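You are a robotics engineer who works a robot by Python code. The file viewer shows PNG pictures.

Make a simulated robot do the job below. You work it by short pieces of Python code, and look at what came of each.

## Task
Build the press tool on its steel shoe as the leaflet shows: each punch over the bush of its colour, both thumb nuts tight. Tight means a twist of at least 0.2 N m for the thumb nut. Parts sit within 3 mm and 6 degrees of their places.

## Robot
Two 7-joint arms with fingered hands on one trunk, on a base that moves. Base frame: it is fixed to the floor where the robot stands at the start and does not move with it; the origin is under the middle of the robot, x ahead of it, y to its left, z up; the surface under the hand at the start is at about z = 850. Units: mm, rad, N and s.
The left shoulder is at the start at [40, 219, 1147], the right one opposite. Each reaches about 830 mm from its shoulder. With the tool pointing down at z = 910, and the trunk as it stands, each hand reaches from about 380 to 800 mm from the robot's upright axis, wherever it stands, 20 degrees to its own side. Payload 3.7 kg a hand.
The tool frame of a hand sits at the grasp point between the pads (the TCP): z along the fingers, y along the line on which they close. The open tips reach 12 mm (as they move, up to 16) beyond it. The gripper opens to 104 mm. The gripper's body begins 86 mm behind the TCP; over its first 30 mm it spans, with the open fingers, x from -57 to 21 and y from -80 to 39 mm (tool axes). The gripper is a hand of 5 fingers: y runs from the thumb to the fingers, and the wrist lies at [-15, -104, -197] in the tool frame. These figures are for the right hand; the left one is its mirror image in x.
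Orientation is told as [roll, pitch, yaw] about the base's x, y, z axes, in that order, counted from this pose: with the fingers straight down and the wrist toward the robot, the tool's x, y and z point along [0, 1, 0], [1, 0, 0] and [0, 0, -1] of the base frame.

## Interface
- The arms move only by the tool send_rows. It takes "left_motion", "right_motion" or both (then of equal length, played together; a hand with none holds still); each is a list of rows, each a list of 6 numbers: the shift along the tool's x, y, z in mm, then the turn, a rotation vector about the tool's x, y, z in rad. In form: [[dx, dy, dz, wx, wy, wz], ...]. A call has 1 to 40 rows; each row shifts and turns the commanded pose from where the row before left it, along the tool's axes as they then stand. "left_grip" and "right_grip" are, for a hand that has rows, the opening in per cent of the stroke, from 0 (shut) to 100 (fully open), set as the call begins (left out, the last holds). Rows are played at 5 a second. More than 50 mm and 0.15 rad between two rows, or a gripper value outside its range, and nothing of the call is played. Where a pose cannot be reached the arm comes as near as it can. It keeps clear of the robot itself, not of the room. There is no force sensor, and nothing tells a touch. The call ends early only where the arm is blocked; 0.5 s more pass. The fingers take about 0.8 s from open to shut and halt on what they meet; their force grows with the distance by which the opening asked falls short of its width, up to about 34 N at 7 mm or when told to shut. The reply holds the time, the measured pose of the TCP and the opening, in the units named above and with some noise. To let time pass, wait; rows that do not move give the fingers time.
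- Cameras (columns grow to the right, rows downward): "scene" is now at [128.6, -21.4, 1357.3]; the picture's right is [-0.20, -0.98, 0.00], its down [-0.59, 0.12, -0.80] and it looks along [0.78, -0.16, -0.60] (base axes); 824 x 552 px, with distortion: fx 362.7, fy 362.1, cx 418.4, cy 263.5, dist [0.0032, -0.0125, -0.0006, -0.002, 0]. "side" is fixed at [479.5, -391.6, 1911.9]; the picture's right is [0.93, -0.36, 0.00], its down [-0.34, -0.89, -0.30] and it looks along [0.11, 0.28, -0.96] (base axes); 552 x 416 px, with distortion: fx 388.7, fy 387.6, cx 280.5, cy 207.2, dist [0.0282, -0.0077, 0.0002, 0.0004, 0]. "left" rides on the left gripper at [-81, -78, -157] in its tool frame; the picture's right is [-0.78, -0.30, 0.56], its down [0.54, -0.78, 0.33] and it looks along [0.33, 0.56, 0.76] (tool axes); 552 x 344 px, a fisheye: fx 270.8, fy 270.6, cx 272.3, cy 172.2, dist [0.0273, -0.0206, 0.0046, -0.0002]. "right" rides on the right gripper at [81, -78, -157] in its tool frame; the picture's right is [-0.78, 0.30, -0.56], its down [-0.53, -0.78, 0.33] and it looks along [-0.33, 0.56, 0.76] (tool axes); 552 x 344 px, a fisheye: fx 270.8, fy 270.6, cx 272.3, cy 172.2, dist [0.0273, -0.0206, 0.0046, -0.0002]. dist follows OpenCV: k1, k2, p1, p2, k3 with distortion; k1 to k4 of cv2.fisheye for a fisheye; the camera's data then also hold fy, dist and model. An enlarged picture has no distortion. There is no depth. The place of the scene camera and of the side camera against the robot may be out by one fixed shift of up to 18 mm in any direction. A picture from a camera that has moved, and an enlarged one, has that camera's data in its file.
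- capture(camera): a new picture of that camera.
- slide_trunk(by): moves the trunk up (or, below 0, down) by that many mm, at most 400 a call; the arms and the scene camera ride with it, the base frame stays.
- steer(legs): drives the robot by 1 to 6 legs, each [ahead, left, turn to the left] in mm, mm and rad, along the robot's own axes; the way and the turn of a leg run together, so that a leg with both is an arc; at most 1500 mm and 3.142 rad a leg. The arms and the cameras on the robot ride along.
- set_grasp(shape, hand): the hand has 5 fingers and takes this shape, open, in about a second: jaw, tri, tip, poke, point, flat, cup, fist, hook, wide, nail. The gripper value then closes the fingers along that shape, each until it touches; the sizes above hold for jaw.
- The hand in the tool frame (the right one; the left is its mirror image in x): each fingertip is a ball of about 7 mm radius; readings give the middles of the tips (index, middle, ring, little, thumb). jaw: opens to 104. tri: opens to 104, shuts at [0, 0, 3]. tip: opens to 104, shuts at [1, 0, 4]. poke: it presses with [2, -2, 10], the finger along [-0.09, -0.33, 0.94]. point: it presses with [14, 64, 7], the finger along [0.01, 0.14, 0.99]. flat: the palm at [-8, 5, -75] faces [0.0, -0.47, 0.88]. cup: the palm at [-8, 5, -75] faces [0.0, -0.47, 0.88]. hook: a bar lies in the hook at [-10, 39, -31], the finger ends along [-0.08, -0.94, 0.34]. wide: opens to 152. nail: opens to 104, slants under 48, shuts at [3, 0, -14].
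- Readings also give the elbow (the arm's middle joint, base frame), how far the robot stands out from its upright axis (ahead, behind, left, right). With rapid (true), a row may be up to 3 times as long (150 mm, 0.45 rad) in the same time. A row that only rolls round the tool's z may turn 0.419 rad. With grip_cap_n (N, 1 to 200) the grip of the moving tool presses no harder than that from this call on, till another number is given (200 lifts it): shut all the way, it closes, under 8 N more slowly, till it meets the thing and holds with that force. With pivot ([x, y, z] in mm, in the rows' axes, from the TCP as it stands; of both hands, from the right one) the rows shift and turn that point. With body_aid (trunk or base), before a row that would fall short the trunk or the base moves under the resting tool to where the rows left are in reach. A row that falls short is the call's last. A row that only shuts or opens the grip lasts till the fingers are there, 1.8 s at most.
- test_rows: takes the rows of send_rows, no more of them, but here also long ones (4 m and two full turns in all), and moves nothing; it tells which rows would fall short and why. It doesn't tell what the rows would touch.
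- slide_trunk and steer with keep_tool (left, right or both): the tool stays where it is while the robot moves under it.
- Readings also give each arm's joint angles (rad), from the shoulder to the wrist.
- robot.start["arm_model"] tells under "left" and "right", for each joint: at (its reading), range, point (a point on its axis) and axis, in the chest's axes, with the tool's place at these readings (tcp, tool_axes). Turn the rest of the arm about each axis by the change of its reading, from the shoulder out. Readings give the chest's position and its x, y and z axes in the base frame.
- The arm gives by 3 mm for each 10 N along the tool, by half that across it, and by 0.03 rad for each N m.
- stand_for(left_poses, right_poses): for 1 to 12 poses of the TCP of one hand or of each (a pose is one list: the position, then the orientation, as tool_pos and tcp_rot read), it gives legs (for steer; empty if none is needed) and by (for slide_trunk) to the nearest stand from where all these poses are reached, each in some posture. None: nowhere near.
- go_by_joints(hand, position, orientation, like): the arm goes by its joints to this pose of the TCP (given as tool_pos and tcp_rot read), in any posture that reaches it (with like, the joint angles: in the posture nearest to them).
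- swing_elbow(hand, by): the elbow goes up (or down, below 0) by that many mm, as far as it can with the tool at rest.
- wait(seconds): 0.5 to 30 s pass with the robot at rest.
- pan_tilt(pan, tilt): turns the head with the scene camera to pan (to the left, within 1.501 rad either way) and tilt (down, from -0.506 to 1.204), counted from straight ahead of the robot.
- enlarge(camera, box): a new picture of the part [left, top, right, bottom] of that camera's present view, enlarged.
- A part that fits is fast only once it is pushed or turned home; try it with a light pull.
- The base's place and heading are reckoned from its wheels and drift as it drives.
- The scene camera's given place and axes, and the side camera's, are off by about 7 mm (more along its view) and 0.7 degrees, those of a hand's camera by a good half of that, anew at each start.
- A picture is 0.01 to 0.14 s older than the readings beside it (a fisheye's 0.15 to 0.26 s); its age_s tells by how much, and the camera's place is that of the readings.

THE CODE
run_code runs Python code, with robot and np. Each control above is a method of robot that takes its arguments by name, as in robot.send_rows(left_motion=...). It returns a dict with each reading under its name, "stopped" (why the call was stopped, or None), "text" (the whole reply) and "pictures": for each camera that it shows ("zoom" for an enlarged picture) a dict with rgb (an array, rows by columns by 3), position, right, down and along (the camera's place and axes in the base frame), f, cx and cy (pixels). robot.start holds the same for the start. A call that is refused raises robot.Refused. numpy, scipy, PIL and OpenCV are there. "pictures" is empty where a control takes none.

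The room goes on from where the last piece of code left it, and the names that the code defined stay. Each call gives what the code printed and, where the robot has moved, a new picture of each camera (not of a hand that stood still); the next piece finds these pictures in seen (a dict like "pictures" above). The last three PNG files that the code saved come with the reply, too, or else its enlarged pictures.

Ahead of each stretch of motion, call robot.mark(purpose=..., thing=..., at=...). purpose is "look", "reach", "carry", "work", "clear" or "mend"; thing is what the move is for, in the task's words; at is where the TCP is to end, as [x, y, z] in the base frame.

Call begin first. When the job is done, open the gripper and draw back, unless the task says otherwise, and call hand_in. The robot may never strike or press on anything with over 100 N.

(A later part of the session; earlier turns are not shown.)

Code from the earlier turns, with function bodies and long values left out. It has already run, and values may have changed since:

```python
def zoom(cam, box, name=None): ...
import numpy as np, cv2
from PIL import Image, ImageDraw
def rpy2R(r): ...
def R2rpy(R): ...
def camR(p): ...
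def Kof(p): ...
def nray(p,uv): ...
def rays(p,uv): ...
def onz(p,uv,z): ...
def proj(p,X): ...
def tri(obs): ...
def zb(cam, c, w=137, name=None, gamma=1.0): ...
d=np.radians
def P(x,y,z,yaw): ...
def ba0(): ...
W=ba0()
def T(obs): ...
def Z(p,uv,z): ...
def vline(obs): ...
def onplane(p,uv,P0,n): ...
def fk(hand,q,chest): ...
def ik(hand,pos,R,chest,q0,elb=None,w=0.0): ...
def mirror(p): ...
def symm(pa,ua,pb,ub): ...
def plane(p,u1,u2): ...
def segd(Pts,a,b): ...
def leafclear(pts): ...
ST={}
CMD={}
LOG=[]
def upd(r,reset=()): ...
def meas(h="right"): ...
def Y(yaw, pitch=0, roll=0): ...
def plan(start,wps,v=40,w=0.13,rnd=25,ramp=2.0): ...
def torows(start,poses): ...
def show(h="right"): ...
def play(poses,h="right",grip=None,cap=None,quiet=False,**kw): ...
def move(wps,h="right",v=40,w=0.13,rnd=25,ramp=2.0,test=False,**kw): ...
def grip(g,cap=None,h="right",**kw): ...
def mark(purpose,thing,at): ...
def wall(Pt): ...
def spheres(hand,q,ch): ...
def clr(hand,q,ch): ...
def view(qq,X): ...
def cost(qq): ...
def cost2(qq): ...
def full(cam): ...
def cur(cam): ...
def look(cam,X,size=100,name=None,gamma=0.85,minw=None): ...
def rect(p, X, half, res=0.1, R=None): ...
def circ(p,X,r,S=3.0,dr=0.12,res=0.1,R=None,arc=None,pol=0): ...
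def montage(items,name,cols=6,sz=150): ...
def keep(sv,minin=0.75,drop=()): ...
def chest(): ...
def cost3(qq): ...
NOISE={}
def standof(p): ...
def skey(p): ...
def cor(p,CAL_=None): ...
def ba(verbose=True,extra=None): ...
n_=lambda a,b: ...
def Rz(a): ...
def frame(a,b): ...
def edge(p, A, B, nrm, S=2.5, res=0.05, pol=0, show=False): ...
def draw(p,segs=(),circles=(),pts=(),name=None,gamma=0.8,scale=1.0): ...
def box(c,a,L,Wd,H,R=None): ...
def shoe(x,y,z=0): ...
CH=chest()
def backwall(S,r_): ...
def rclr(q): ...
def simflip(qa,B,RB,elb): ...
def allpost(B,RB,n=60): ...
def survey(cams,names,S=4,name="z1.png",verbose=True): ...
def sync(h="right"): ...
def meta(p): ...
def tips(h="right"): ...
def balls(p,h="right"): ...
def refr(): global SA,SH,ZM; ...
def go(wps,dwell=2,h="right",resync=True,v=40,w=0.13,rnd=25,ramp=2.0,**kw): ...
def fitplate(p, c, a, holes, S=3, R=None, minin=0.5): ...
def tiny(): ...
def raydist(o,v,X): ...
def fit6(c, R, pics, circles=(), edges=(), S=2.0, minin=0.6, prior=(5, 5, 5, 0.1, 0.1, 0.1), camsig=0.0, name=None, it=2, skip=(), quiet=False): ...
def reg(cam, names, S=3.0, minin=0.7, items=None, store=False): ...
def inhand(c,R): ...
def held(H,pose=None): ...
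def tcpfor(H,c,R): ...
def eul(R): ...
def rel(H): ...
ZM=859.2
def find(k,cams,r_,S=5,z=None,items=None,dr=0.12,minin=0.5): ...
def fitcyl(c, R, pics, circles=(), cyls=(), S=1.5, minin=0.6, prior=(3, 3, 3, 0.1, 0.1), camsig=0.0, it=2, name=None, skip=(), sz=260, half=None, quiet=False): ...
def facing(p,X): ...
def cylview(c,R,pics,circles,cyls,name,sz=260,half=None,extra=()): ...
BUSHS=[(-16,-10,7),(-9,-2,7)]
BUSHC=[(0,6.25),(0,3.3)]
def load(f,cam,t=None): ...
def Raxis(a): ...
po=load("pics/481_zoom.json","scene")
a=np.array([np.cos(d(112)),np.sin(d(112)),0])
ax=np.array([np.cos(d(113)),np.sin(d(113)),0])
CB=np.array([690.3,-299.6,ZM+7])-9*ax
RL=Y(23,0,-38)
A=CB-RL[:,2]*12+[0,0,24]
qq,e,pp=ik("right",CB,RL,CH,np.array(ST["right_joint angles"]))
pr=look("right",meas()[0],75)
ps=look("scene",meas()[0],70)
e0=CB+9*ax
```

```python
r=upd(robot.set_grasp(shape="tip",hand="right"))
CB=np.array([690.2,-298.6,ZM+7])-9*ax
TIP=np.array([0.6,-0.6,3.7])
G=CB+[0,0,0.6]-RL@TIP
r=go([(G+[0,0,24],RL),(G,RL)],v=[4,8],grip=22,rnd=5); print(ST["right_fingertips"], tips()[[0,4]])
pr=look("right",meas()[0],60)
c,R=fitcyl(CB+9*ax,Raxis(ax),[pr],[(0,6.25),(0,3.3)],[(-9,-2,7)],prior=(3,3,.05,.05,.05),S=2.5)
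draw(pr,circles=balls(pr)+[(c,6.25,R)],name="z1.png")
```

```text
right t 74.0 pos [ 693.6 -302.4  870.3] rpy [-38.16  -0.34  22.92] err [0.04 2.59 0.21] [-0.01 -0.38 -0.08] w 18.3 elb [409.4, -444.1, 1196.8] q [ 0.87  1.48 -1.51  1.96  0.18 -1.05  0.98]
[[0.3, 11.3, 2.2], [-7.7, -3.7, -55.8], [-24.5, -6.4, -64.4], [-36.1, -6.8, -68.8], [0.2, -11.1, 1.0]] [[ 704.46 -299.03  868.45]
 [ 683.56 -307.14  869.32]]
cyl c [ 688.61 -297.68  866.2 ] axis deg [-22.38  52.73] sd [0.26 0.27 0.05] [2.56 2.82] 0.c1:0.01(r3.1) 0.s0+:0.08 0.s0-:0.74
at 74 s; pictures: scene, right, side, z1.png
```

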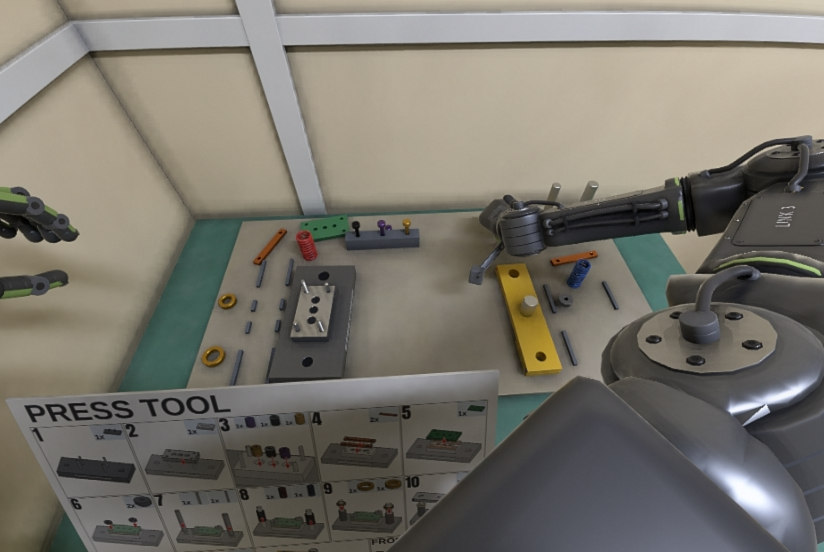

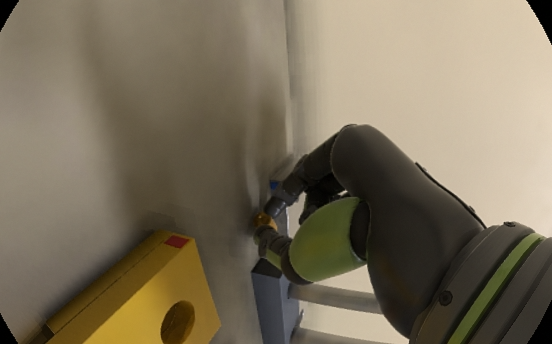

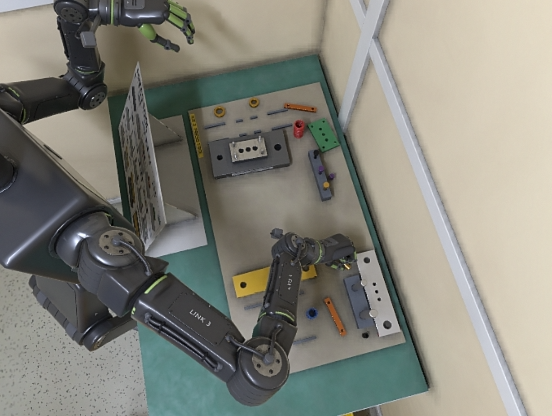

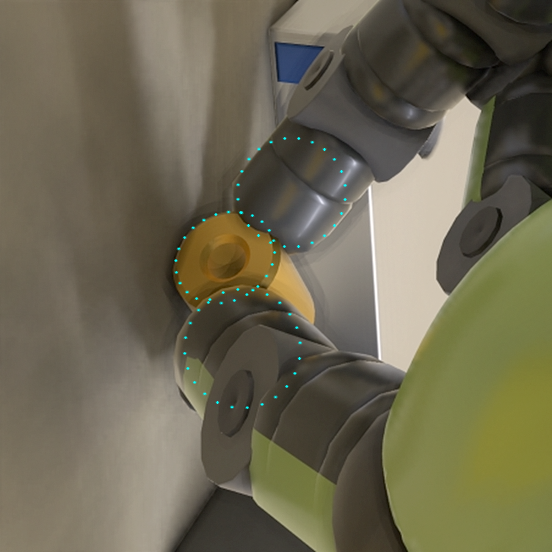

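```python
pd_=look("side",CB,60); X=CB; 
im=draw(pd_,circles=balls(pd_)+[(c,6.25,R),(c-18*ax,6.25,R)]); u=proj(cor(pd_),CB).astype(int)
Image.fromarray(cv2.resize(im[max(0,u[1]-110):u[1]+110,max(0,u[0]-130):u[0]+130],None,fx=3,fy=3,interpolation=cv2.INTER_CUBIC)).save("z1.png")
p=look("right",meas()[0]+[0,0,15],130); draw(p,name="z2.png",scale=1.4,gamma=0.65)
print(LOG[-1]["text"][400:1000])
```

```text
[-0.666, -0.006, 0.4]
right_grip_width: 18.3
right_shape: tip
right_fingertips: [[0.3, 11.3, 2.2], [-7.7, -3.7, -55.8], [-24.5, -6.4, -64.4], [-36.1, -6.8, -68.8], [0.2, -11.1, 1.0]]
right_joint angles: [0.873, 1.484, -1.506, 1.958, 0.185, -1.054, 0.983]
right_elbow: [409.4, -444.1, 1196.8]
right joints allow a turn about the tool's z of: [1.396, -3.84]
trunk travel left (down, up): [-462.0, 9.0]
robot x, y, heading: [103.3, 0.7, 0.463]
stands out: [526.0, 296.0, 344.0, 598.0]
chest position: [102.2, -1.1, 1224.9]
chest axes: [[0.8933, 0.4495, -0.0011], [-0.4495, 0.8933, 0.0005], [0.0012, 0.0
at 74 s; pictures: z1.png, z2.png
```

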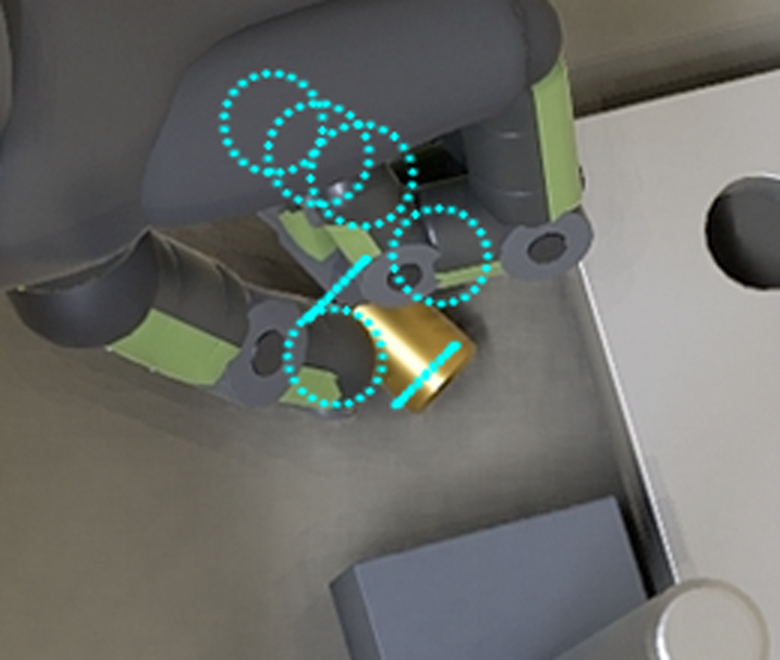

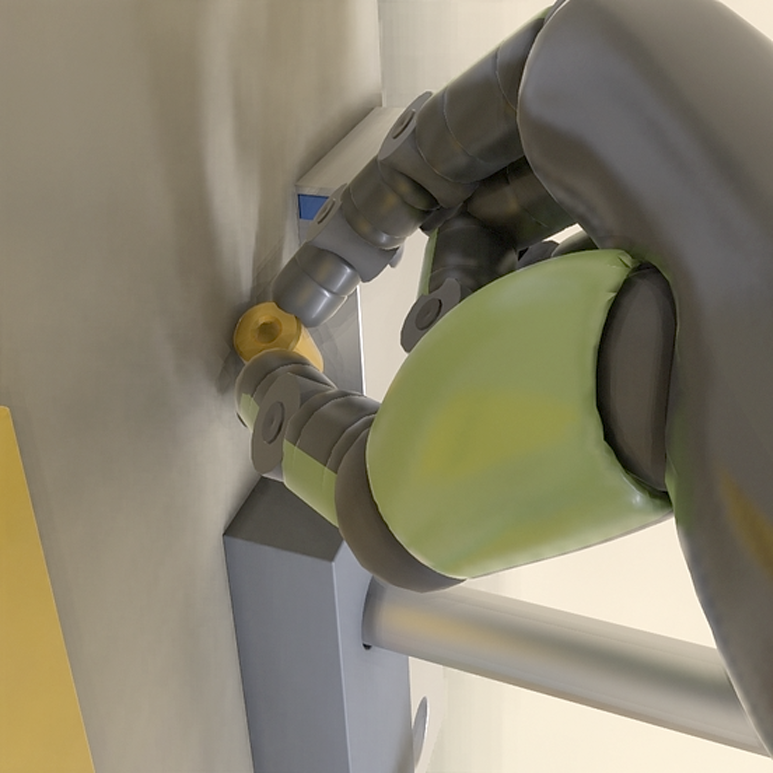

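```python
r=grip(25); print(ST["right_fingertips"], tips()[[0,4]])
reg("side",["pplate hole blue","strip2 a","strip2 b","yellow hole blue"])
reg("right",["yellow hole red","pplate hole blue"],S=6,minin=0.6)
pd_=look("side",CB,60); pr=look("right",meas()[0],60)
c,R=fitcyl(CB+9*ax,Raxis(ax),[pr],[(0,6.25),(0,3.3)],[(-9,-2,7)],prior=(3,3,.05,.05,.05),S=3)
im=draw(pd_,circles=balls(pd_)[::4]+[(c,6.25,R),(c-18*ax,6.25,R)]); u=proj(cor(pd_),CB).astype(int)
a_=cv2.resize(im[max(0,u[1]-92):u[1]+92,max(0,u[0]-92):u[0]+92],(552,552),interpolation=cv2.INTER_CUBIC)
Image.fromarray(np.hstack([a_,draw(pr,circles=balls(pr)[::4]+[(c,6.25,R)])])).save("z1.png")
```

```text
right t 75.2 pos [ 692.1 -305.5  870.6] rpy [-38.16  -0.23  22.92] err [-1.46 -0.51  0.51] [-0.06 -0.27 -0.08] w 23.7 elb [409.4, -444.1, 1196.8] q [ 0.87  1.48 -1.51  1.96  0.18 -1.05  0.98]
[[1.1, 13.8, 3.5], [-7.7, -3.7, -55.8], [-25.3, -7.2, -63.2], [-37.4, -6.6, -68.7], [0.2, -14.6, 0.7]] [[ 705.33 -301.32  867.22]
 [ 678.76 -311.44  869.87]]
reg side [-0.13  0.11 -0.1   0.3   0.27 -0.01] pplate hole blue(-0.3,-0.1):0.07 strip2 a(-0.2,-0.1):0.04 strip2 b(-0.1,-0.1):0.10 yellow hole blue(-0.2,-0.1):0.05
reg right [ 2.44  0.21  0.39  0.02  0.87 -0.56] yellow hole red(-2.3,3.9):0.02
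cyl c [ 691.98 -300.3   866.2 ] axis deg [-22.38  52.72] sd [0.22 0.21 0.05] [2.44 2.81] 0.c0:0.02(r6.3) 0.c1:0.07(r3.3) 0.s0+:0.09 0.s0-:0.32
at 75 s; pictures: scene, right, side, z1.png
```

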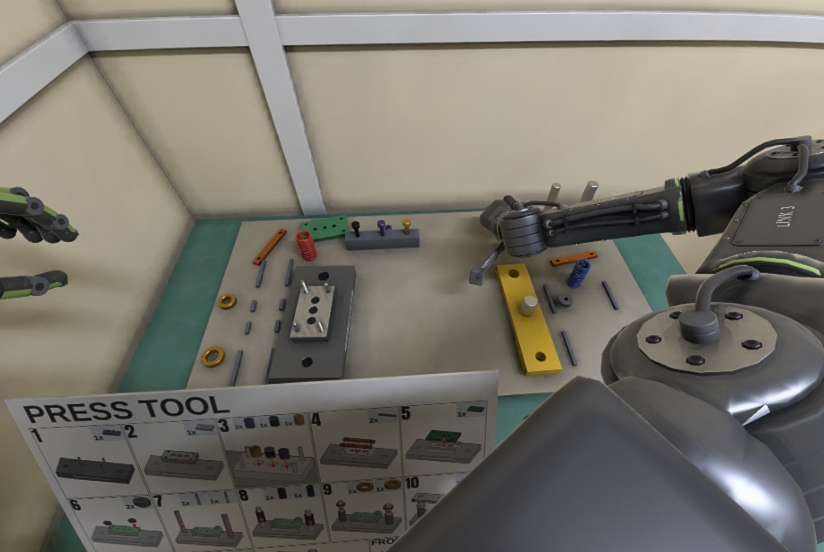

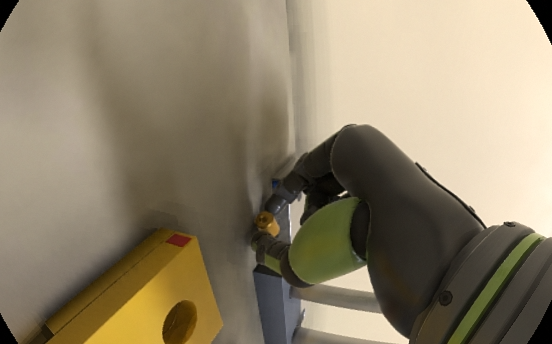

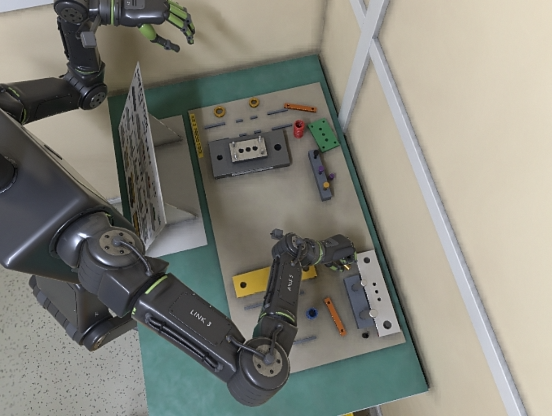

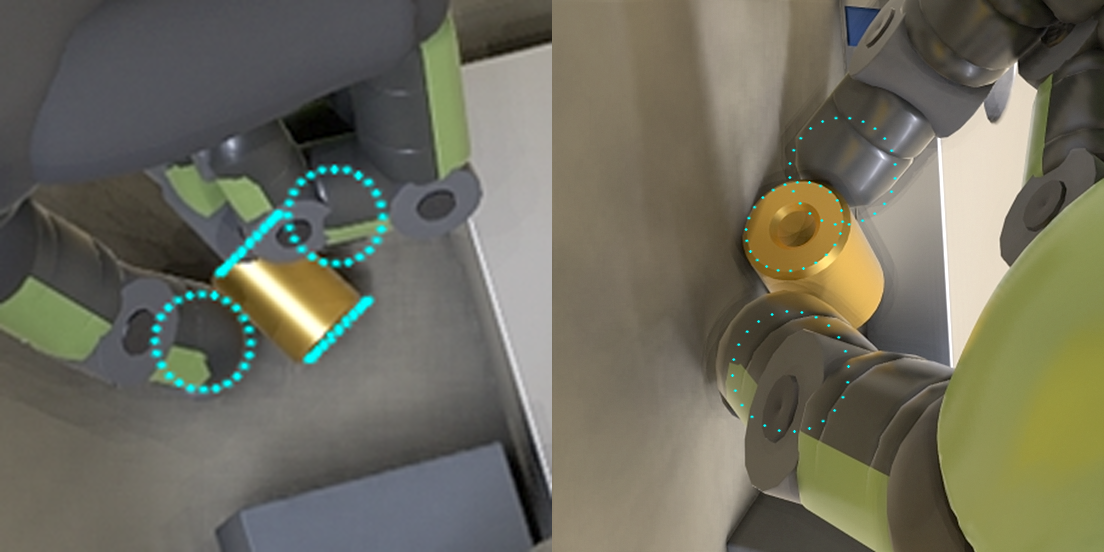

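```python
def duo(pics,name,circles=(),X=None,half=28,sz=420,tipsel=(0,4),segs=()):
    out=[]
    for p in pics:
        F=facing(p,X); res=2*half/sz; im=(255*(rect(p,X,half,res,F)/255.)**0.7).astype(np.uint8); n=(im.shape[0]-1)/2; o=cor(p)["position"]
        def px(Q):
            Q=np.atleast_2d(Q); t=((X-o)@F[:,2])/((Q-o)@F[:,2]); Y_=(o+(Q-o)*t[:,None]-X)@F; return np.rint(np.c_[n+Y_[:,0]/res,n-Y_[:,1]/res]*8).astype(np.int32)
        th=np.linspace(0,2*np.pi,25)[:-1]; bl=balls(p)
        for cs,col in ((circles,(0,255,255)),([bl[i] for i in tipsel],(255,0,255))):
            for cc in cs:
                RR=cc[2] if len(cc)>2 else np.eye(3)
                for u in px(cc[0]+cc[1]*(np.cos(th)[:,None]*RR[:,0]+np.sin(th)[:,None]*RR[:,1])): cv2.circle(im,tuple(map(int,u)),6,col,-1,cv2.LINE_AA,3)
        for A_,B_ in segs: cv2.polylines(im,[px(np.array([A_,B_]))],False,(0,255,255),1,cv2.LINE_AA,3)
        out.append(im[:sz,:sz])
    Image.fromarray(np.hstack(out)).save(name)
p0,R0_=CMD["right"]
r=go([(p0+[0.8,0.3,-3.2],R0_)],v=3,resync=False); print(ST["right_fingertips"], tips()[[0,4]])
pd_=look("side",CB,60); pr=look("right",meas()[0],60); duo([pd_,pr],"z1.png",X=CB)
```

```text
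right t 76.3 pos [ 692.8 -303.2  868.9] rpy [-38.39  -0.23  22.63] err [-1.56  1.49  2.01] [-0.27 -0.36 -0.37] w 26.1 elb [408.5, -443.0, 1192.3] q [ 0.87  1.48 -1.51  1.95  0.18 -1.05  0.99]
[[-0.5, 15.0, 1.5], [-7.7, -3.7, -55.8], [-25.3, -7.2, -63.2], [-37.4, -6.6, -68.7], [0.2, -14.6, 0.7]] [[ 707.16 -298.65  868.09]
 [ 679.43 -309.07  868.17]]
at 76 s; pictures: scene, side, z1.png
```

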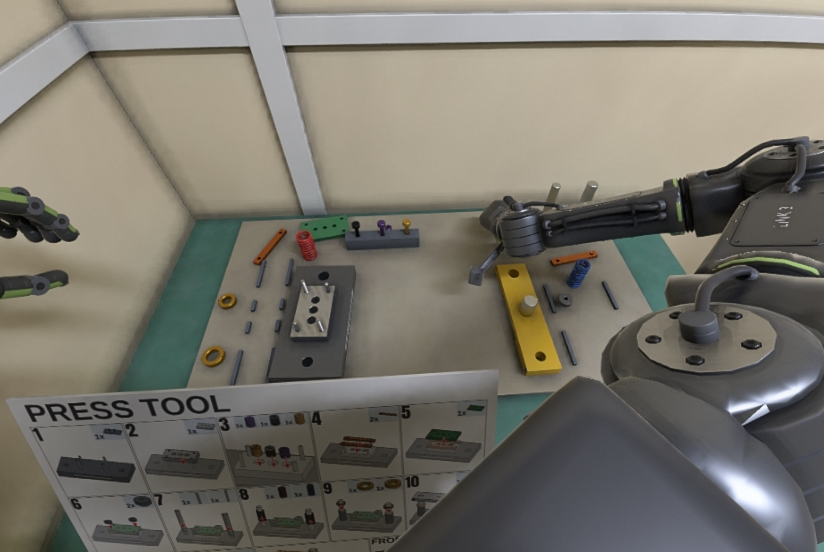

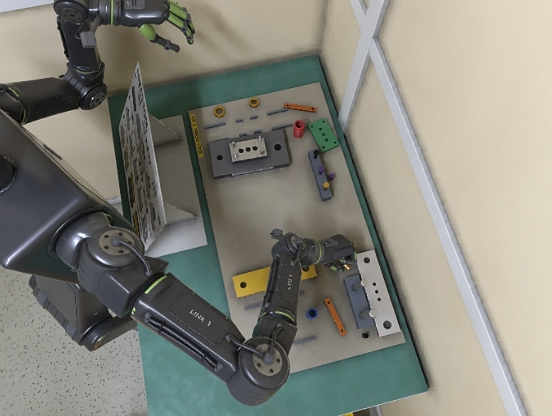

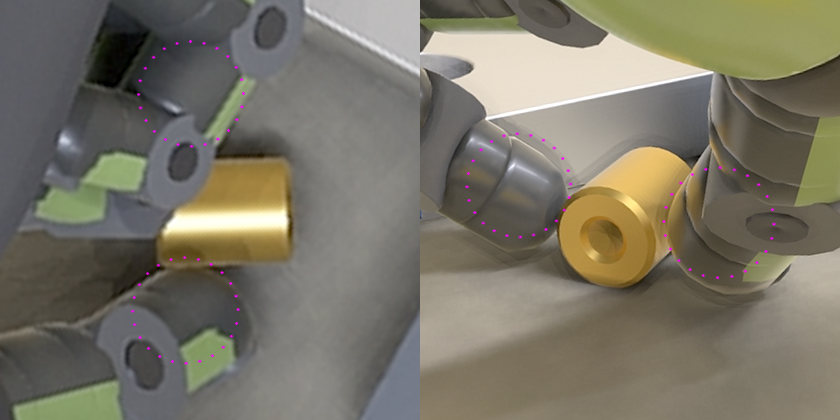

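```python
p0,R0_=CMD["right"]
r=go([(p0-2.2*ax+[0,0,0.8],R0_)],v=3,resync=False,dwell=0)
r=grip(0,cap=5); print(ST["right_fingertips"])
p0,R0_=CMD["right"]
r=go([(p0+[0,0,10],R0_)],v=4,resync=False); print(ST["right_fingertips"])
X=tips()[[0,4]].mean(0); pd_=look("side",X,60); pr=look("right",X,60); duo([pd_,pr],"z1.png",X=X)
```

```text
right t 77.2 pos [ 692.9 -302.8  870. ] rpy [-38.27  -0.52  22.86] err [-2.32  3.91  2.31] [-0.05 -0.58 -0.14] w 23.0 elb [408.4, -446.0, 1196.2] q [ 0.87  1.48 -1.51  1.95  0.18 -1.05  0.99]
right t 77.9 pos [ 694.1 -301.2  871. ] rpy [-38.22  -0.57  23.03] err [-1.12  5.51  3.31] [ 0.02 -0.61  0.03] w 7.4 elb [408.4, -446.0, 1196.2] q [ 0.87  1.48 -1.5   1.95  0.18 -1.04  0.99]
[[1.0, 11.2, 5.2], [-9.4, -3.3, -46.7], [-25.4, -6.7, -54.7], [-36.0, -8.9, -62.6], [-1.4, -16.3, 2.9]]
right t 79.5 pos [ 693.7 -308.   876.6] rpy [-38.04   0.    22.8 ] err [-1.52 -1.29 -1.09] [-0.04 -0.02 -0.2 ] w 13.1 elb [408.3, -446.3, 1198.1] q [ 0.87  1.5  -1.5   1.97  0.2  -1.05  0.96]
[[1.2, 12.5, 2.5], [-8.3, -2.7, -54.0], [-24.6, -6.6, -61.8], [-35.7, -7.2, -66.9], [-1.2, -12.8, 2.8]]
at 80 s; pictures: scene, right, side, z1.png
```

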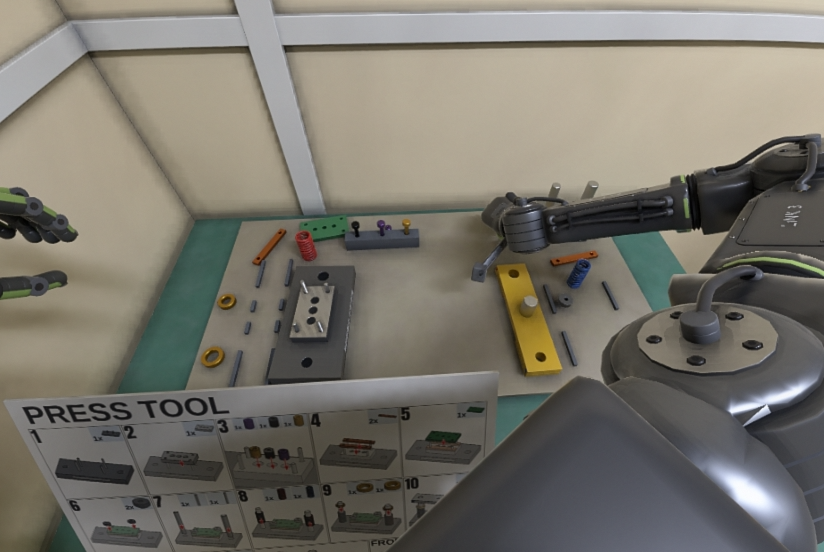

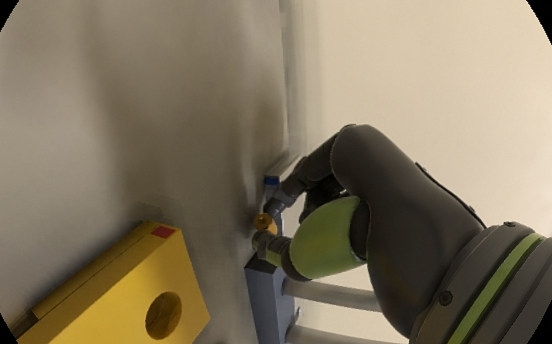

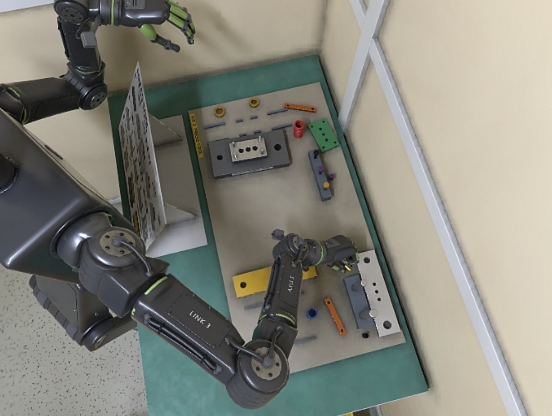

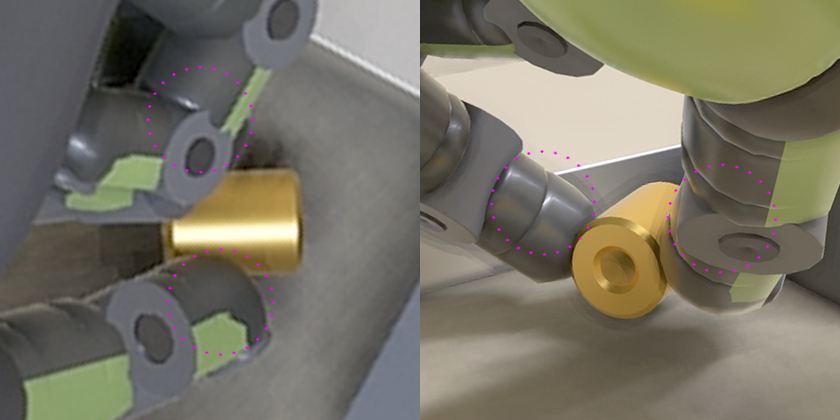

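```python
X=tips()[[0,4]].mean(0)
c,R=fitcyl(X+7*ax+[0,0,-3],Raxis(ax),[pr],[(0,6.25),(0,3.3)],[(-9,-2,7)],prior=(3,3,1,.1,.1),S=3.5)
HB=inhand(c,R); print(HB[0],HB[1][:,2])
RU=Y(23,0,43); print("axis then",RU@HB[1][:,2])
SP=np.array([615,-95,ZM+18])
pU=SP+[0,0,12]-RU@HB[0]
p0,R0_=meas()
wps=[(p0+[-4,10,22],R0_),(np.array([655,-190,905]),Y(23,0,-22)),(pU+[0,0,10],RU),(pU,RU)]
mark("mend","gold bush",pU)
r=go(wps,v=[15,30,30,10],w=0.11,rnd=12); print(ST["right_fingertips"])
c,R=held(HB); pics=[look(cam,c,50) for cam in("right","scene","left")]
reg("scene",["shoe hole near","shoe hole far","yellow hole blue"]); reg("left",["shoe hole near","shoe hole far"]); reg("right",["shoe hole far","hole purple","hole black"],S=5)
c,R=fitcyl(c,R,pics,BUSHC,BUSHS,S=3,camsig=1,prior=(3,3,3,.2,.2),name="z1.png",sz=330,half=32)
```

```text
cyl c [ 691.35 -304.41  868.07] axis deg [-22.39  52.74] sd [2.21 1.95 1.3 ] [4.17 5.49] 0.c0:0.24(r6.6) 0.c1:0.18(r3.3) 0.s0+:0.29 0.s0-:0.20
[ 8.58 -0.78  4.12] [ 0.79 -0.   -0.61]
axis then [-0.07  0.15  0.99]
right t 84.0 pos [ 619.4 -102.8  884.6] rpy [42.69  0.17 23.2 ] err [ 0.13  0.26 -1.76] [-0.36  0.03  0.21] w 13.1 elb [405.7, -443.6, 1189.0] q [ 0.64  1.48 -1.28  1.8   2.64 -0.23 -0.49]
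[[1.2, 12.5, 2.5], [-8.3, -2.7, -54.0], [-24.6, -6.6, -61.8], [-35.9, -7.0, -66.4], [-1.2, -12.8, 2.8]]
reg scene [ 0.08  0.22  0.43 -0.4   0.37  0.34] shoe hole near(0.4,0.4):0.01 shoe hole far(0.6,0.4):0.00 yellow hole blue(0.5,-0.1):0.01
reg left [ 0.7  -0.76  1.64  0.26 -0.19 -1.55] shoe hole near(-1.9,1.2):0.07 shoe hole far(-1.8,1.1):0.05
reg right [-0.21 -0.35  0.05  1.16 -0.2  -0.56] shoe hole far(-0.4,-1.2):0.04 hole purple(-0.2,-1.1):0.02 hole black(-0.2,-1.0):0.02
cyl c [616.27 -96.   887.6 ] axis deg [-6.47  6.26] sd [0.26 0.38 0.83] [0.72 0.81] 0.c0:0.09(r6.3) 0.c1:0.06(r3.3) 0.s0-:0.06 0.s1+:0.15 0.s1-:0.04 1.c0:0.02(r6.2) 1.c1:0.02(r3.2) 1.s0+:0.06 1.s1+:0.05 1.s1-:0.49 2.c1:0.07(r3.2) 2.s0+:0.20 2.s0-:0.38 2.s1+:0.10 2.s1-:0.43
at 84 s; pictures: scene, right, side, z1.png
```

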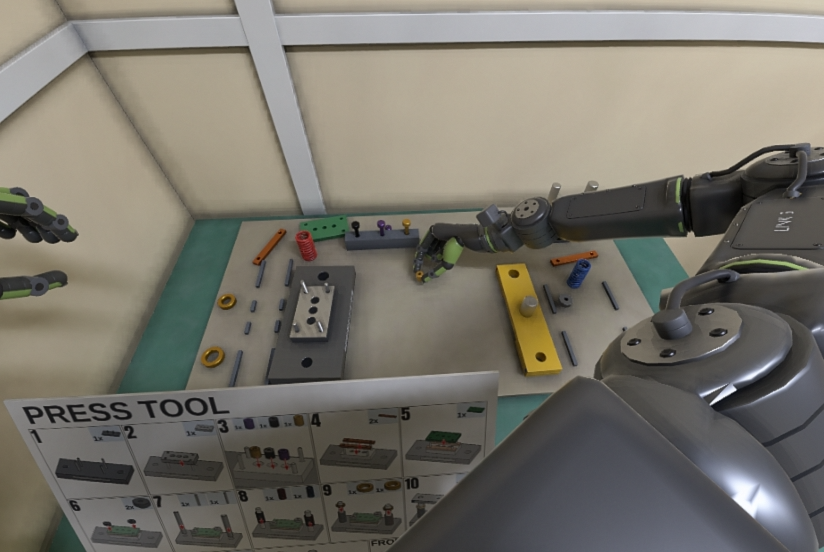

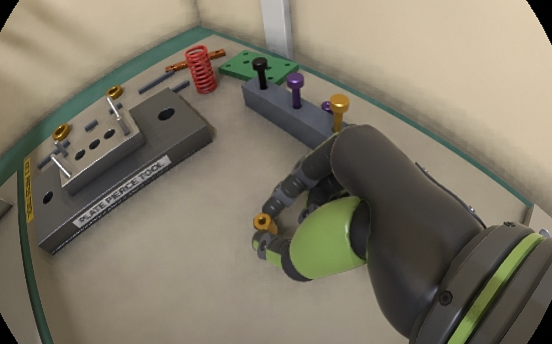

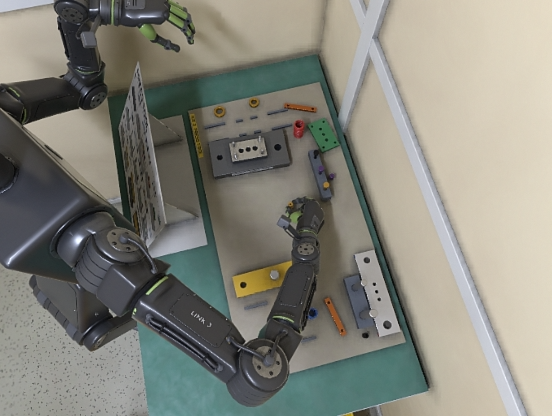

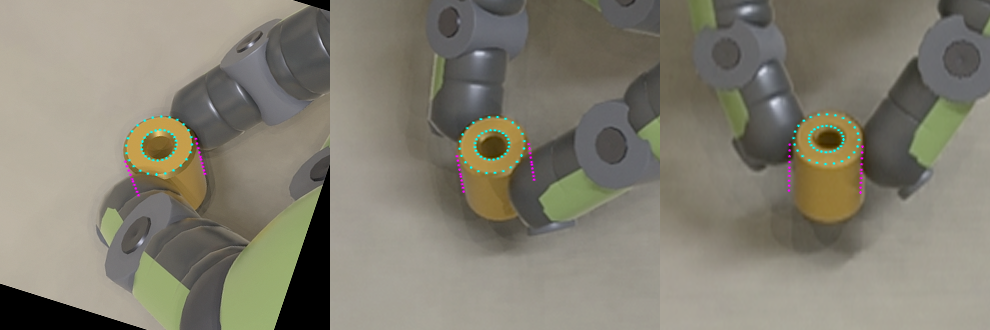

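```python
p0,R0_=meas()
r=go([(p0+[0,0,-(c[2]-ZM-18.6)],R0_)],v=4,dwell=1)
r=grip(36)
c0=np.r_[c[:2]+[2,-2],ZM+18]
pics=[look(cam,c0,50) for cam in("right","scene","left")]
reg("scene",["shoe hole near","shoe hole far","yellow hole blue"]); reg("left",["shoe hole near","shoe hole far"]); reg("right",["shoe hole far","hole purple","hole black"],S=5)
c,R=fitcyl(c0,np.eye(3),pics,BUSHC,BUSHS,S=4,camsig=1,prior=(3,3,.3,.02,.02),name="z1.png",sz=330,half=32)
```

```text
right t 85.5 pos [ 619.2 -103.7  875.6] rpy [42.69  0.17 23.2 ] err [-0.2 -0.9  0.8] [ 0.  0. -0.] w 13.1 elb [405.6, -444.3, 1179.9] q [ 0.49  1.45 -1.13  1.78  2.62 -0.24 -0.49]
right t 87.0 pos [ 619.2 -103.7  875.6] rpy [42.69  0.17 23.2 ] err [-0.2 -0.9  0.8] [ 0.  0. -0.] w 38.9 elb [405.6, -444.3, 1179.9] q [ 0.49  1.45 -1.13  1.78  2.62 -0.24 -0.5 ]
reg scene [ 0.    0.31  0.45 -0.32  0.42  0.25] shoe hole near(0.4,0.3):0.03 shoe hole far(0.6,0.4):0.04 yellow hole blue(0.5,-0.1):0.02
reg left [ 0.73 -0.77  1.68  0.19 -0.2  -1.61] shoe hole near(-1.9,1.2):0.07 shoe hole far(-1.8,1.1):0.05
reg right [-1.   -0.28  0.64  0.05 -1.02  0.16] shoe hole far(0.5,-1.3):0.06 hole purple(0.4,-1.3):0.01 hole black(0.4,-1.3):0.04
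cyl c [617.93 -99.   877.14] axis deg [-0.38  0.04] sd [0.13 0.16 0.29] [0.55 0.61] 0.c0:0.04(r6.2) 0.c1:0.04(r3.3) 0.s0+:0.13 0.s0-:0.14 0.s1+:0.25 0.s1-:0.08 1.c1:0.03(r3.2) 1.s0+:-0.00 1.s0-:-0.05 1.s1+:-0.04 1.s1-:0.04 2.c0:0.01(r6.2) 2.s0+:0.02 2.s0-:0.02 2.s1+:0.32 2.s1-:0.32
at 87 s; pictures: scene, right, side, z1.png
```

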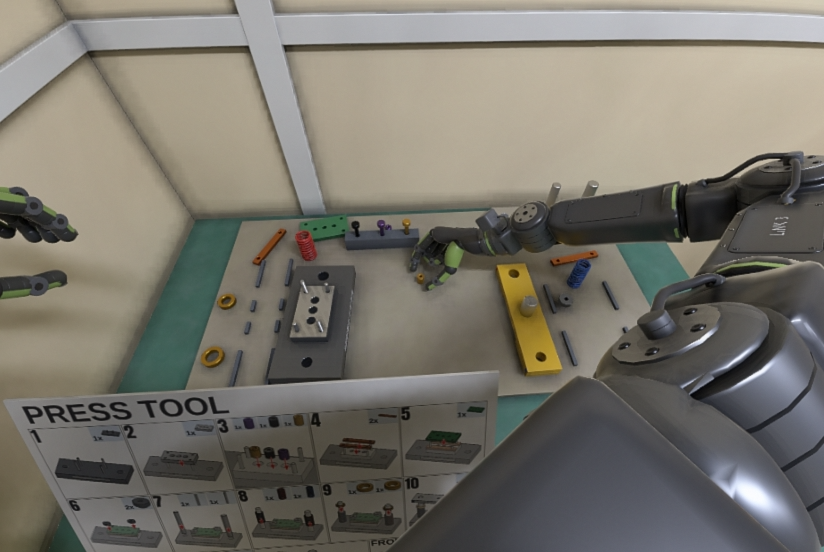

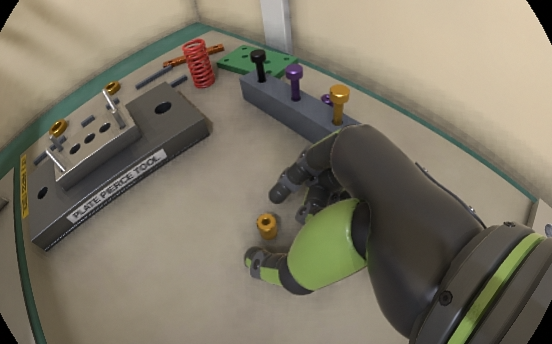

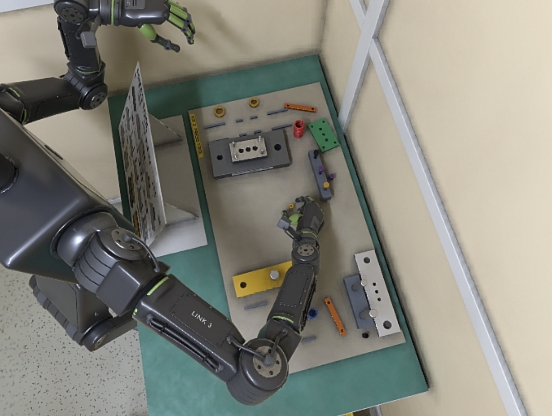

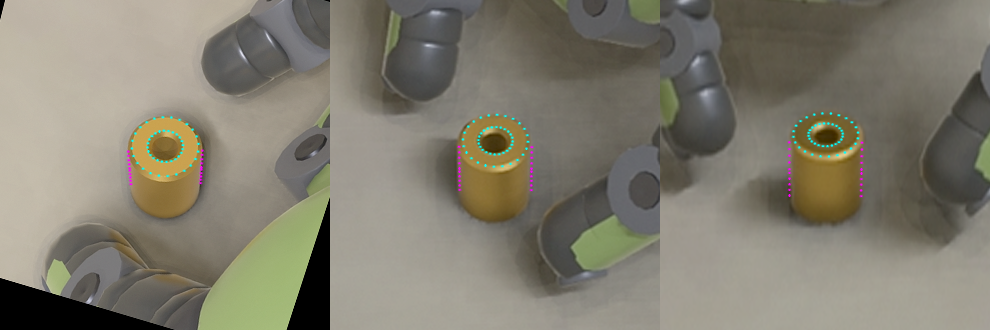

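```python
mid=c+R[:,2]*-8
def fromview(p,mid,xy,half,sz):
    F=facing(p,mid); res=2*half/sz; return proj(cor(p),mid+(xy[0]-sz/2)*res*F[:,0]-(xy[1]-sz/2)*res*F[:,1])
def camtool():
    # the tool's pose as the registered hand camera implies it
    b=cur("right"); q=cor(b); n=NOISE.pop(skey(b),None); q0=cor(b)
    if n is not None: NOISE[skey(b)]=n
    Rd=camR(q)@camR(q0).T; p_,R_=meas(); return q["position"]+Rd@(p_-q0["position"]),Rd@R_
pt,Rt=camtool(); print("tool by camera minus reading",pt-meas()[0])
for nm,xy,i in (("index",[(233,66),(90,68),(44,124)],0),("thumb",[(85,262),(244,243),(297,172)],4)):
    X,e=T([(p,fromview(p,mid,u,32,330)) for p,u in zip(pics,xy)]); print(nm,Rt.T@(X-pt),e,"reading",ST["right_fingertips"][i])
CB=c.copy()
```

```text
tool by camera minus reading [-0.33  1.34 -0.19]
index [ 0.91 25.28  3.61] [0.57 0.7  0.23] reading [-0.5, 25.1, 4.6]
thumb [  1.65 -25.87   3.77] [0.08 0.29 0.23] reading [-0.5, -26.6, 3.1]
at 87 s; pictures: none, as the robot has not moved
```

```python
TIPC=np.array([1.9,-0.3,0])
def seecyl(c,circles,cyls,S=3,size=50,name=None,zs=.01):
    # where the hand camera alone sees an upright round part, in the frame of the present reading
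    NOISE.pop(skey(cur("right")),None); p=look("right",c,size)
    c,R=fitcyl(c,np.eye(3),[p],circles,cyls,S=S,prior=(3,3,zs,.002,.002),name=name,sz=300)
    print("   in hand",inhand(c,R)[0]); return c
RG=Y(35); cb=CB+[0.3,-1.3,0]; G=cb-RG@TIPC; G[2]=ZM+17
mark("reach","gold bush",G)
r=go([(G+[0,0,5],Y(29,0,20)),(G,RG)],v=8,grip=30,rnd=3); print(ST["right_fingertips"])
cb=seecyl(cb,BUSHC,BUSHS); tiny()
```

```text
right t 89.2 pos [618.4 -99.1 876.1] rpy [ 0.11 -0.34 34.95] err [-1.17  2.59 -0.1 ] [ 0.29 -0.22 -0.05] w 30.7 elb [435.2, -423.7, 1183.9] q [ 0.98  1.38 -1.47  2.1   0.66 -0.75  0.96]
[[0.4, 23.1, 4.0], [-9.1, -3.9, -48.1], [-25.3, -7.7, -54.9], [-35.9, -8.1, -61.7], [-0.1, -23.2, 2.5]]
cyl c [617.31 -99.97 877.14] axis deg [-0.   -0.01] sd [0.13 0.07 0.01] [0.11 0.11] 0.c0:0.03(r6.2) 0.c1:0.03(r3.3) 0.s0+:-0.05 0.s0-:-0.01 0.s1+:-0.06 0.s1-:-0.05
   in hand [-0.08 -1.38 -1.05]
at 89 s; pictures: scene, right, side, t.png
```

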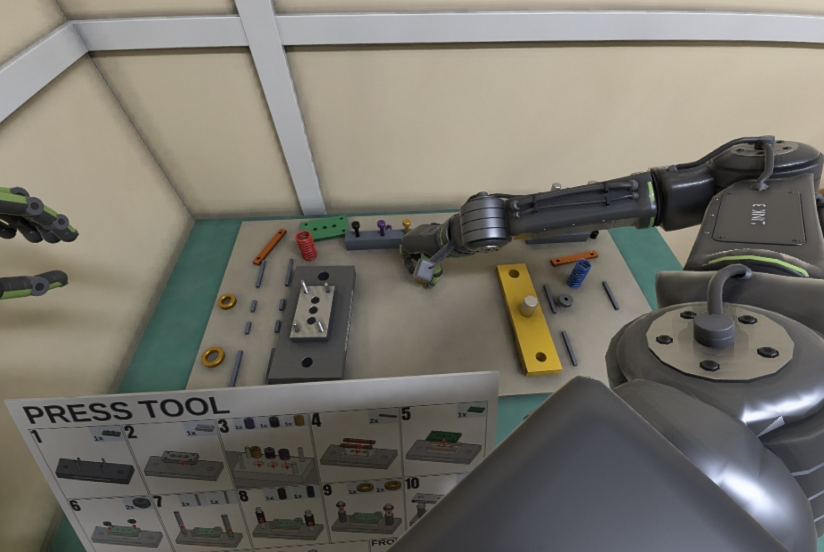

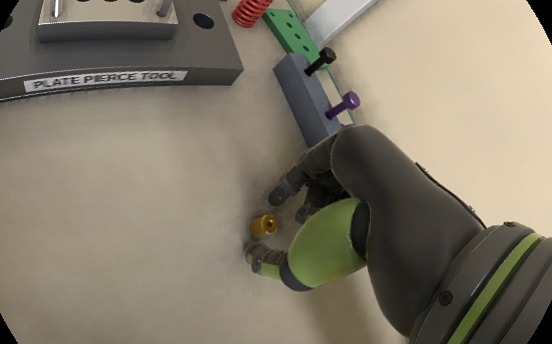

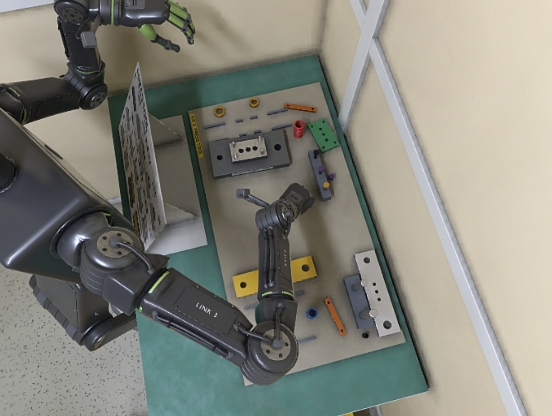

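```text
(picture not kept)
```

```python
def centre(cb,circles,cyls,tipc,z,tol=(0.7,1.2),n=2,**kw):
    for i in range(n):
        p_,R_=meas(); e=R_.T@(cb-p_)-tipc
        if abs(e[0])<tol[0] and abs(e[1])<tol[1] and abs(p_[2]-z)<1.2: break
        G=cb-R_@tipc; G[2]=z
        go([(G,R_)],v=3,ramp=1,dwell=1); cb=seecyl(cb,circles,cyls,**kw)
    return cb
cb=centre(cb,BUSHC,BUSHS,TIPC,ZM+17)
e=inhand(cb,np.eye(3))[0]-TIPC
if abs(e[0])<0.9:
    HB=inhand(cb,np.eye(3)); r=grip(0,cap=5); print(ST["right_fingertips"])
    mark("carry","gold bush",W["hole gold"]+[0,0,11])
    p0,R0_=CMD["right"]; r=go([(p0+[0,0,15],R0_)],v=7,resync=False); print(ST["right_fingertips"])
    c,R=held(HB); pics=[look(cam,c,50) for cam in("right","scene","left")]
    reg("scene",["shoe hole near","shoe hole far","yellow hole blue"]); reg("left",["shoe hole near","shoe hole far"]); reg("right",["shoe hole far","hole purple","hole black"],S=5)
    c,R=fitcyl(c,R,pics,BUSHC,BUSHS,S=3,camsig=1,prior=(3,3,2,.2,.2),name="z1.png",sz=330,half=28)
else: tiny()
```

```text
right t 89.9 pos [ 620.9 -101.9  875.2] rpy [ 0.23 -0.23 34.84] err [ 2.26 -0.55 -1.  ] [ 0.03  0.16 -0.11] w 30.7 elb [434.0, -424.2, 1182.0] q [ 0.97  1.38 -1.47  2.09  0.67 -0.74  0.95]
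cyl c [ 617.21 -100.51  877.14] axis deg [-0. -0.] sd [0.13 0.07 0.01] [0.11 0.11] 0.c0:0.02(r6.2) 0.c1:0.02(r3.3) 0.s0+:-0.02 0.s0-:-0.00 0.s1+:-0.02 0.s1-:-0.00
   in hand [ 3.26 -2.23 -1.93]
right t 90.6 pos [ 617.6 -101.4  877.4] rpy [ 0.23 -0.34 34.84] err [-0.94  0.5   1.2 ] [ 0.07 -0.09  0.  ] w 30.7 elb [431.3, -426.5, 1182.5] q [ 0.97  1.39 -1.47  2.1   0.66 -0.74  0.95]
cyl c [616.96 -98.98 877.14] axis deg [ 0. -0.] sd [0.13 0.07 0.01] [0.11 0.11] 0.c0:0.01(r6.2) 0.c1:0.02(r3.3) 0.s0+:-0.04 0.s0-:-0.03 0.s1+:-0.04 0.s1-:-0.03
   in hand [2.36 0.86 0.28]
right t 92.3 pos [ 617.5 -101.5  877.2] rpy [ 0.23 -0.23 34.84] err [-1.04  0.4   1.  ] [ 0. -0. -0.] w 10.1 elb [431.3, -426.5, 1182.5] q [ 0.97  1.39 -1.47  2.1   0.67 -0.74  0.95]
[[1.1, 10.8, 3.9], [-7.2, -3.8, -52.1], [-25.5, -7.0, -59.3], [-35.7, -9.0, -65.5], [1.0, -13.7, 2.3]]
right t 93.9 pos [ 616.8 -103.4  892.2] rpy [ 0.23 -0.23 34.84] err [-1.74 -1.5   1.  ] [-0. -0.  0.] w 10.1 elb [429.1, -429.1, 1188.9] q [ 1.    1.41 -1.45  2.13  0.72 -0.77  0.92]
[[1.1, 10.8, 3.9], [-7.7, -2.0, -57.1], [-24.9, -4.6, -63.7], [-36.5, -6.5, -68.9], [1.0, -13.7, 2.3]]
reg scene [ 0.06  0.27  0.44 -0.23  0.36  0.21] shoe hole near(0.4,0.4):0.02 shoe hole far(0.5,0.4):0.02 yellow hole blue(0.4,-0.1):0.02
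reg left [ 0.73 -0.75  1.73  0.17 -0.17 -1.57] shoe hole near(-1.9,1.2):0.07 shoe hole far(-1.8,1.1):0.05
reg right [ 0.52 -0.97 -0.48  0.64 -0.21  1.5 ] shoe hole far(-1.5,-1.9):0.03 hole purple(-1.2,-2.2):0.03 hole black(-1.0,-2.3):0.02
cyl c [ 616.77 -101.41  890.29] axis deg [-19.27   2.59] sd [1.44 0.31 2.08] [0.78 2.47] 0.c0:0.05(r6.6) 0.c1:0.03(r3.5) 0.s0+:-0.02 0.s0-:0.06 0.s1+:0.17 0.s1-:0.22 1.s0+:0.01 1.s0-:-0.14 1.s1+:-0.03 1.s1-:1.11 2.s1+:0.01
at 94 s; pictures: scene, right, side, z1.png
```

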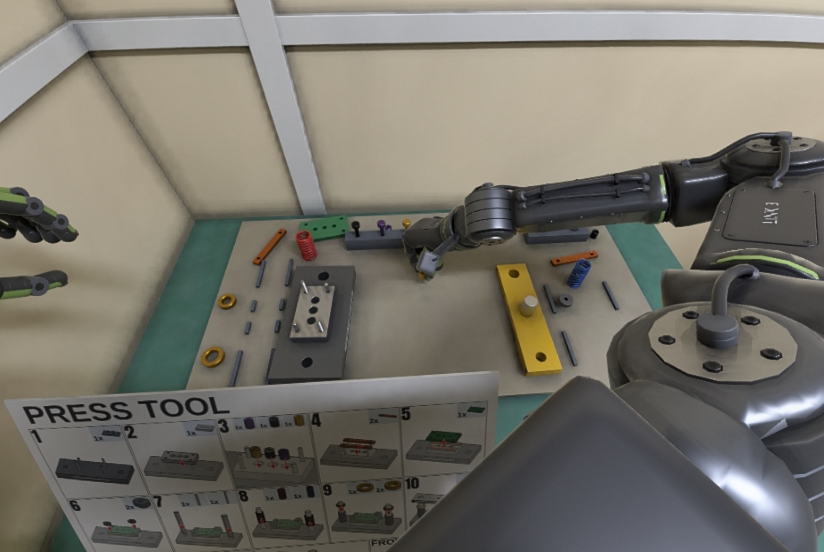

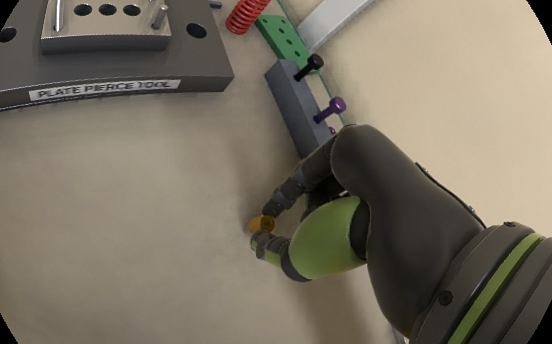

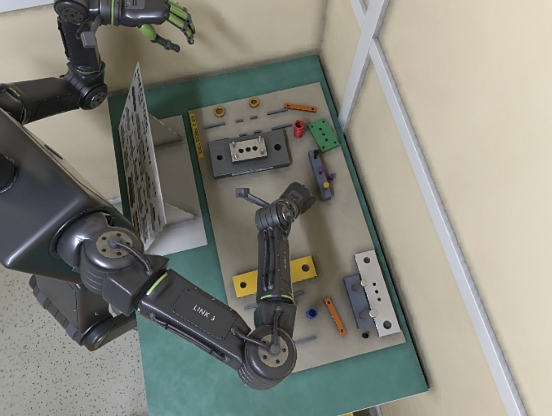

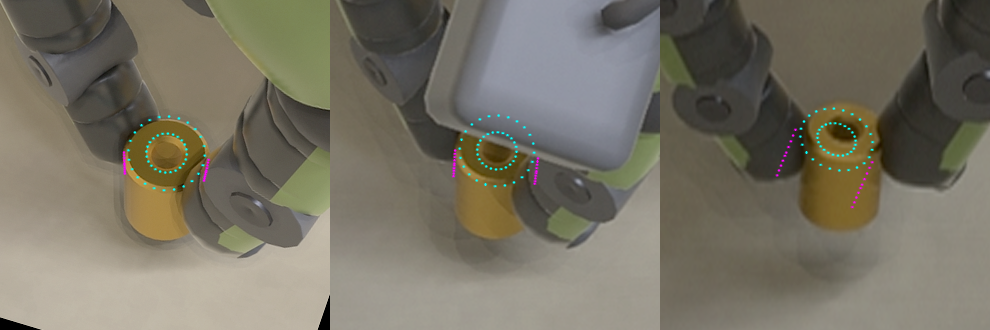

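```python
BUSHS=[(-17,-13.5,7),(-13.5,-10,7),(-9,-5,7)]
def fit2(c,R,pics,circles,cyls,S=2.5,camsig=0.3,tilt=.1,skip=(),**kw):
    c,R=fitcyl(c,R,pics,circles,cyls,S=S,camsig=camsig,prior=(3,3,1.5,.004,.004),it=1,quiet=True,skip=skip)
    return fitcyl(c,R,pics,circles,cyls,S=1.2,camsig=camsig,prior=(2,2,1.5,tilt,tilt),skip=skip,**kw)
c,R=held(HB)
c,R=fit2(c+[1,1.5,0],R,pics,BUSHC,BUSHS,camsig=1,name="z1.png",sz=330,half=24)
pt,Rt=camtool(); HB=(Rt.T@(c-pt),Rt.T@R); print(HB[0],HB[1][:,2])
```

```text
cyl c [ 621.4  -101.83  888.32] axis deg [ 6.11 -1.44] sd [1.31 0.43 1.5 ] [1.21 2.55] 0.s0+:0.04 0.s0-:-0.00 0.s1+:0.02 0.s1-:0.17 0.s2+:0.24 0.s2-:0.12 1.s0+:0.02 1.s1+:0.05 1.s1-:0.67 1.s2+:0.01 1.s2-:-0.04 2.s0-:-0.08 2.s2-:0.06
[-1.76  3.94  4.84] [-0.08  0.08 -0.99]
at 94 s; pictures: z1.png
```

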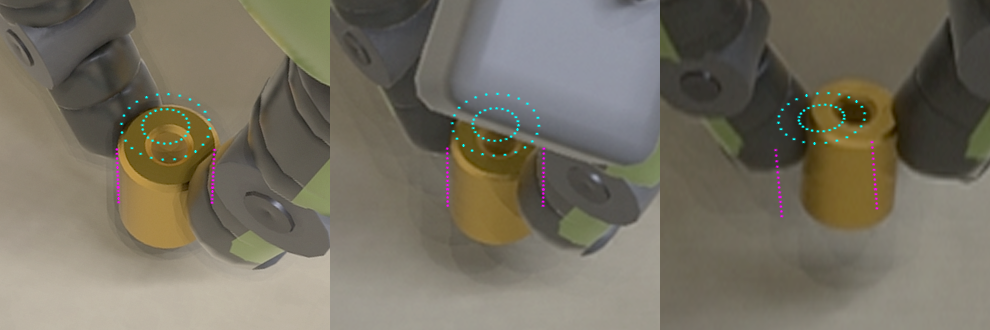

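```python
mid=c+R[:,2]*-8.5
X,e=T([(p,fromview(p,mid,u,24,330)) for p,u in zip(pics,[(169,145),(166,143),(191,108)])]); print(X,e)
c,R=fitcyl(X,np.eye(3),pics,BUSHC,BUSHS,S=1.2,camsig=0.7,prior=(1,1,1,.1,.1),minin=0.45,name="z1.png",sz=330,half=24)
pt,Rt=camtool(); HB=(Rt.T@(c-pt),Rt.T@R); print(HB[0],HB[1][:,2],pt-meas()[0])
```

```text
[ 614.37 -100.62  893.93] [0.34 0.61 0.7 ]
cyl c [ 614.91 -100.9   893.03] axis deg [-3.99 -0.24] sd [0.61 0.16 0.88] [0.78 1.75] 0.c0:0.12(r6.2) 0.c1:0.14(r3.3) 0.s0+:0.10 0.s0-:0.60 0.s1+:-0.60 0.s1-:0.26 0.s2+:0.27 0.s2-:0.73 1.c1:0.12(r3.3) 1.s0+:0.17 1.s0-:-0.06 1.s1+:0.16 1.s1-:0.90 1.s2+:-0.01 1.s2-:0.92 2.s0+:0.09 2.s0-:0.07 2.s1+:0.08 2.s1-:0.03 2.s2+:0.08 2.s2-:0.18
[ 2.73 -0.84  0.13] [ 0.04 -0.05 -1.  ] [0.35 0.74 0.95]
at 94 s; pictures: z1.png
```

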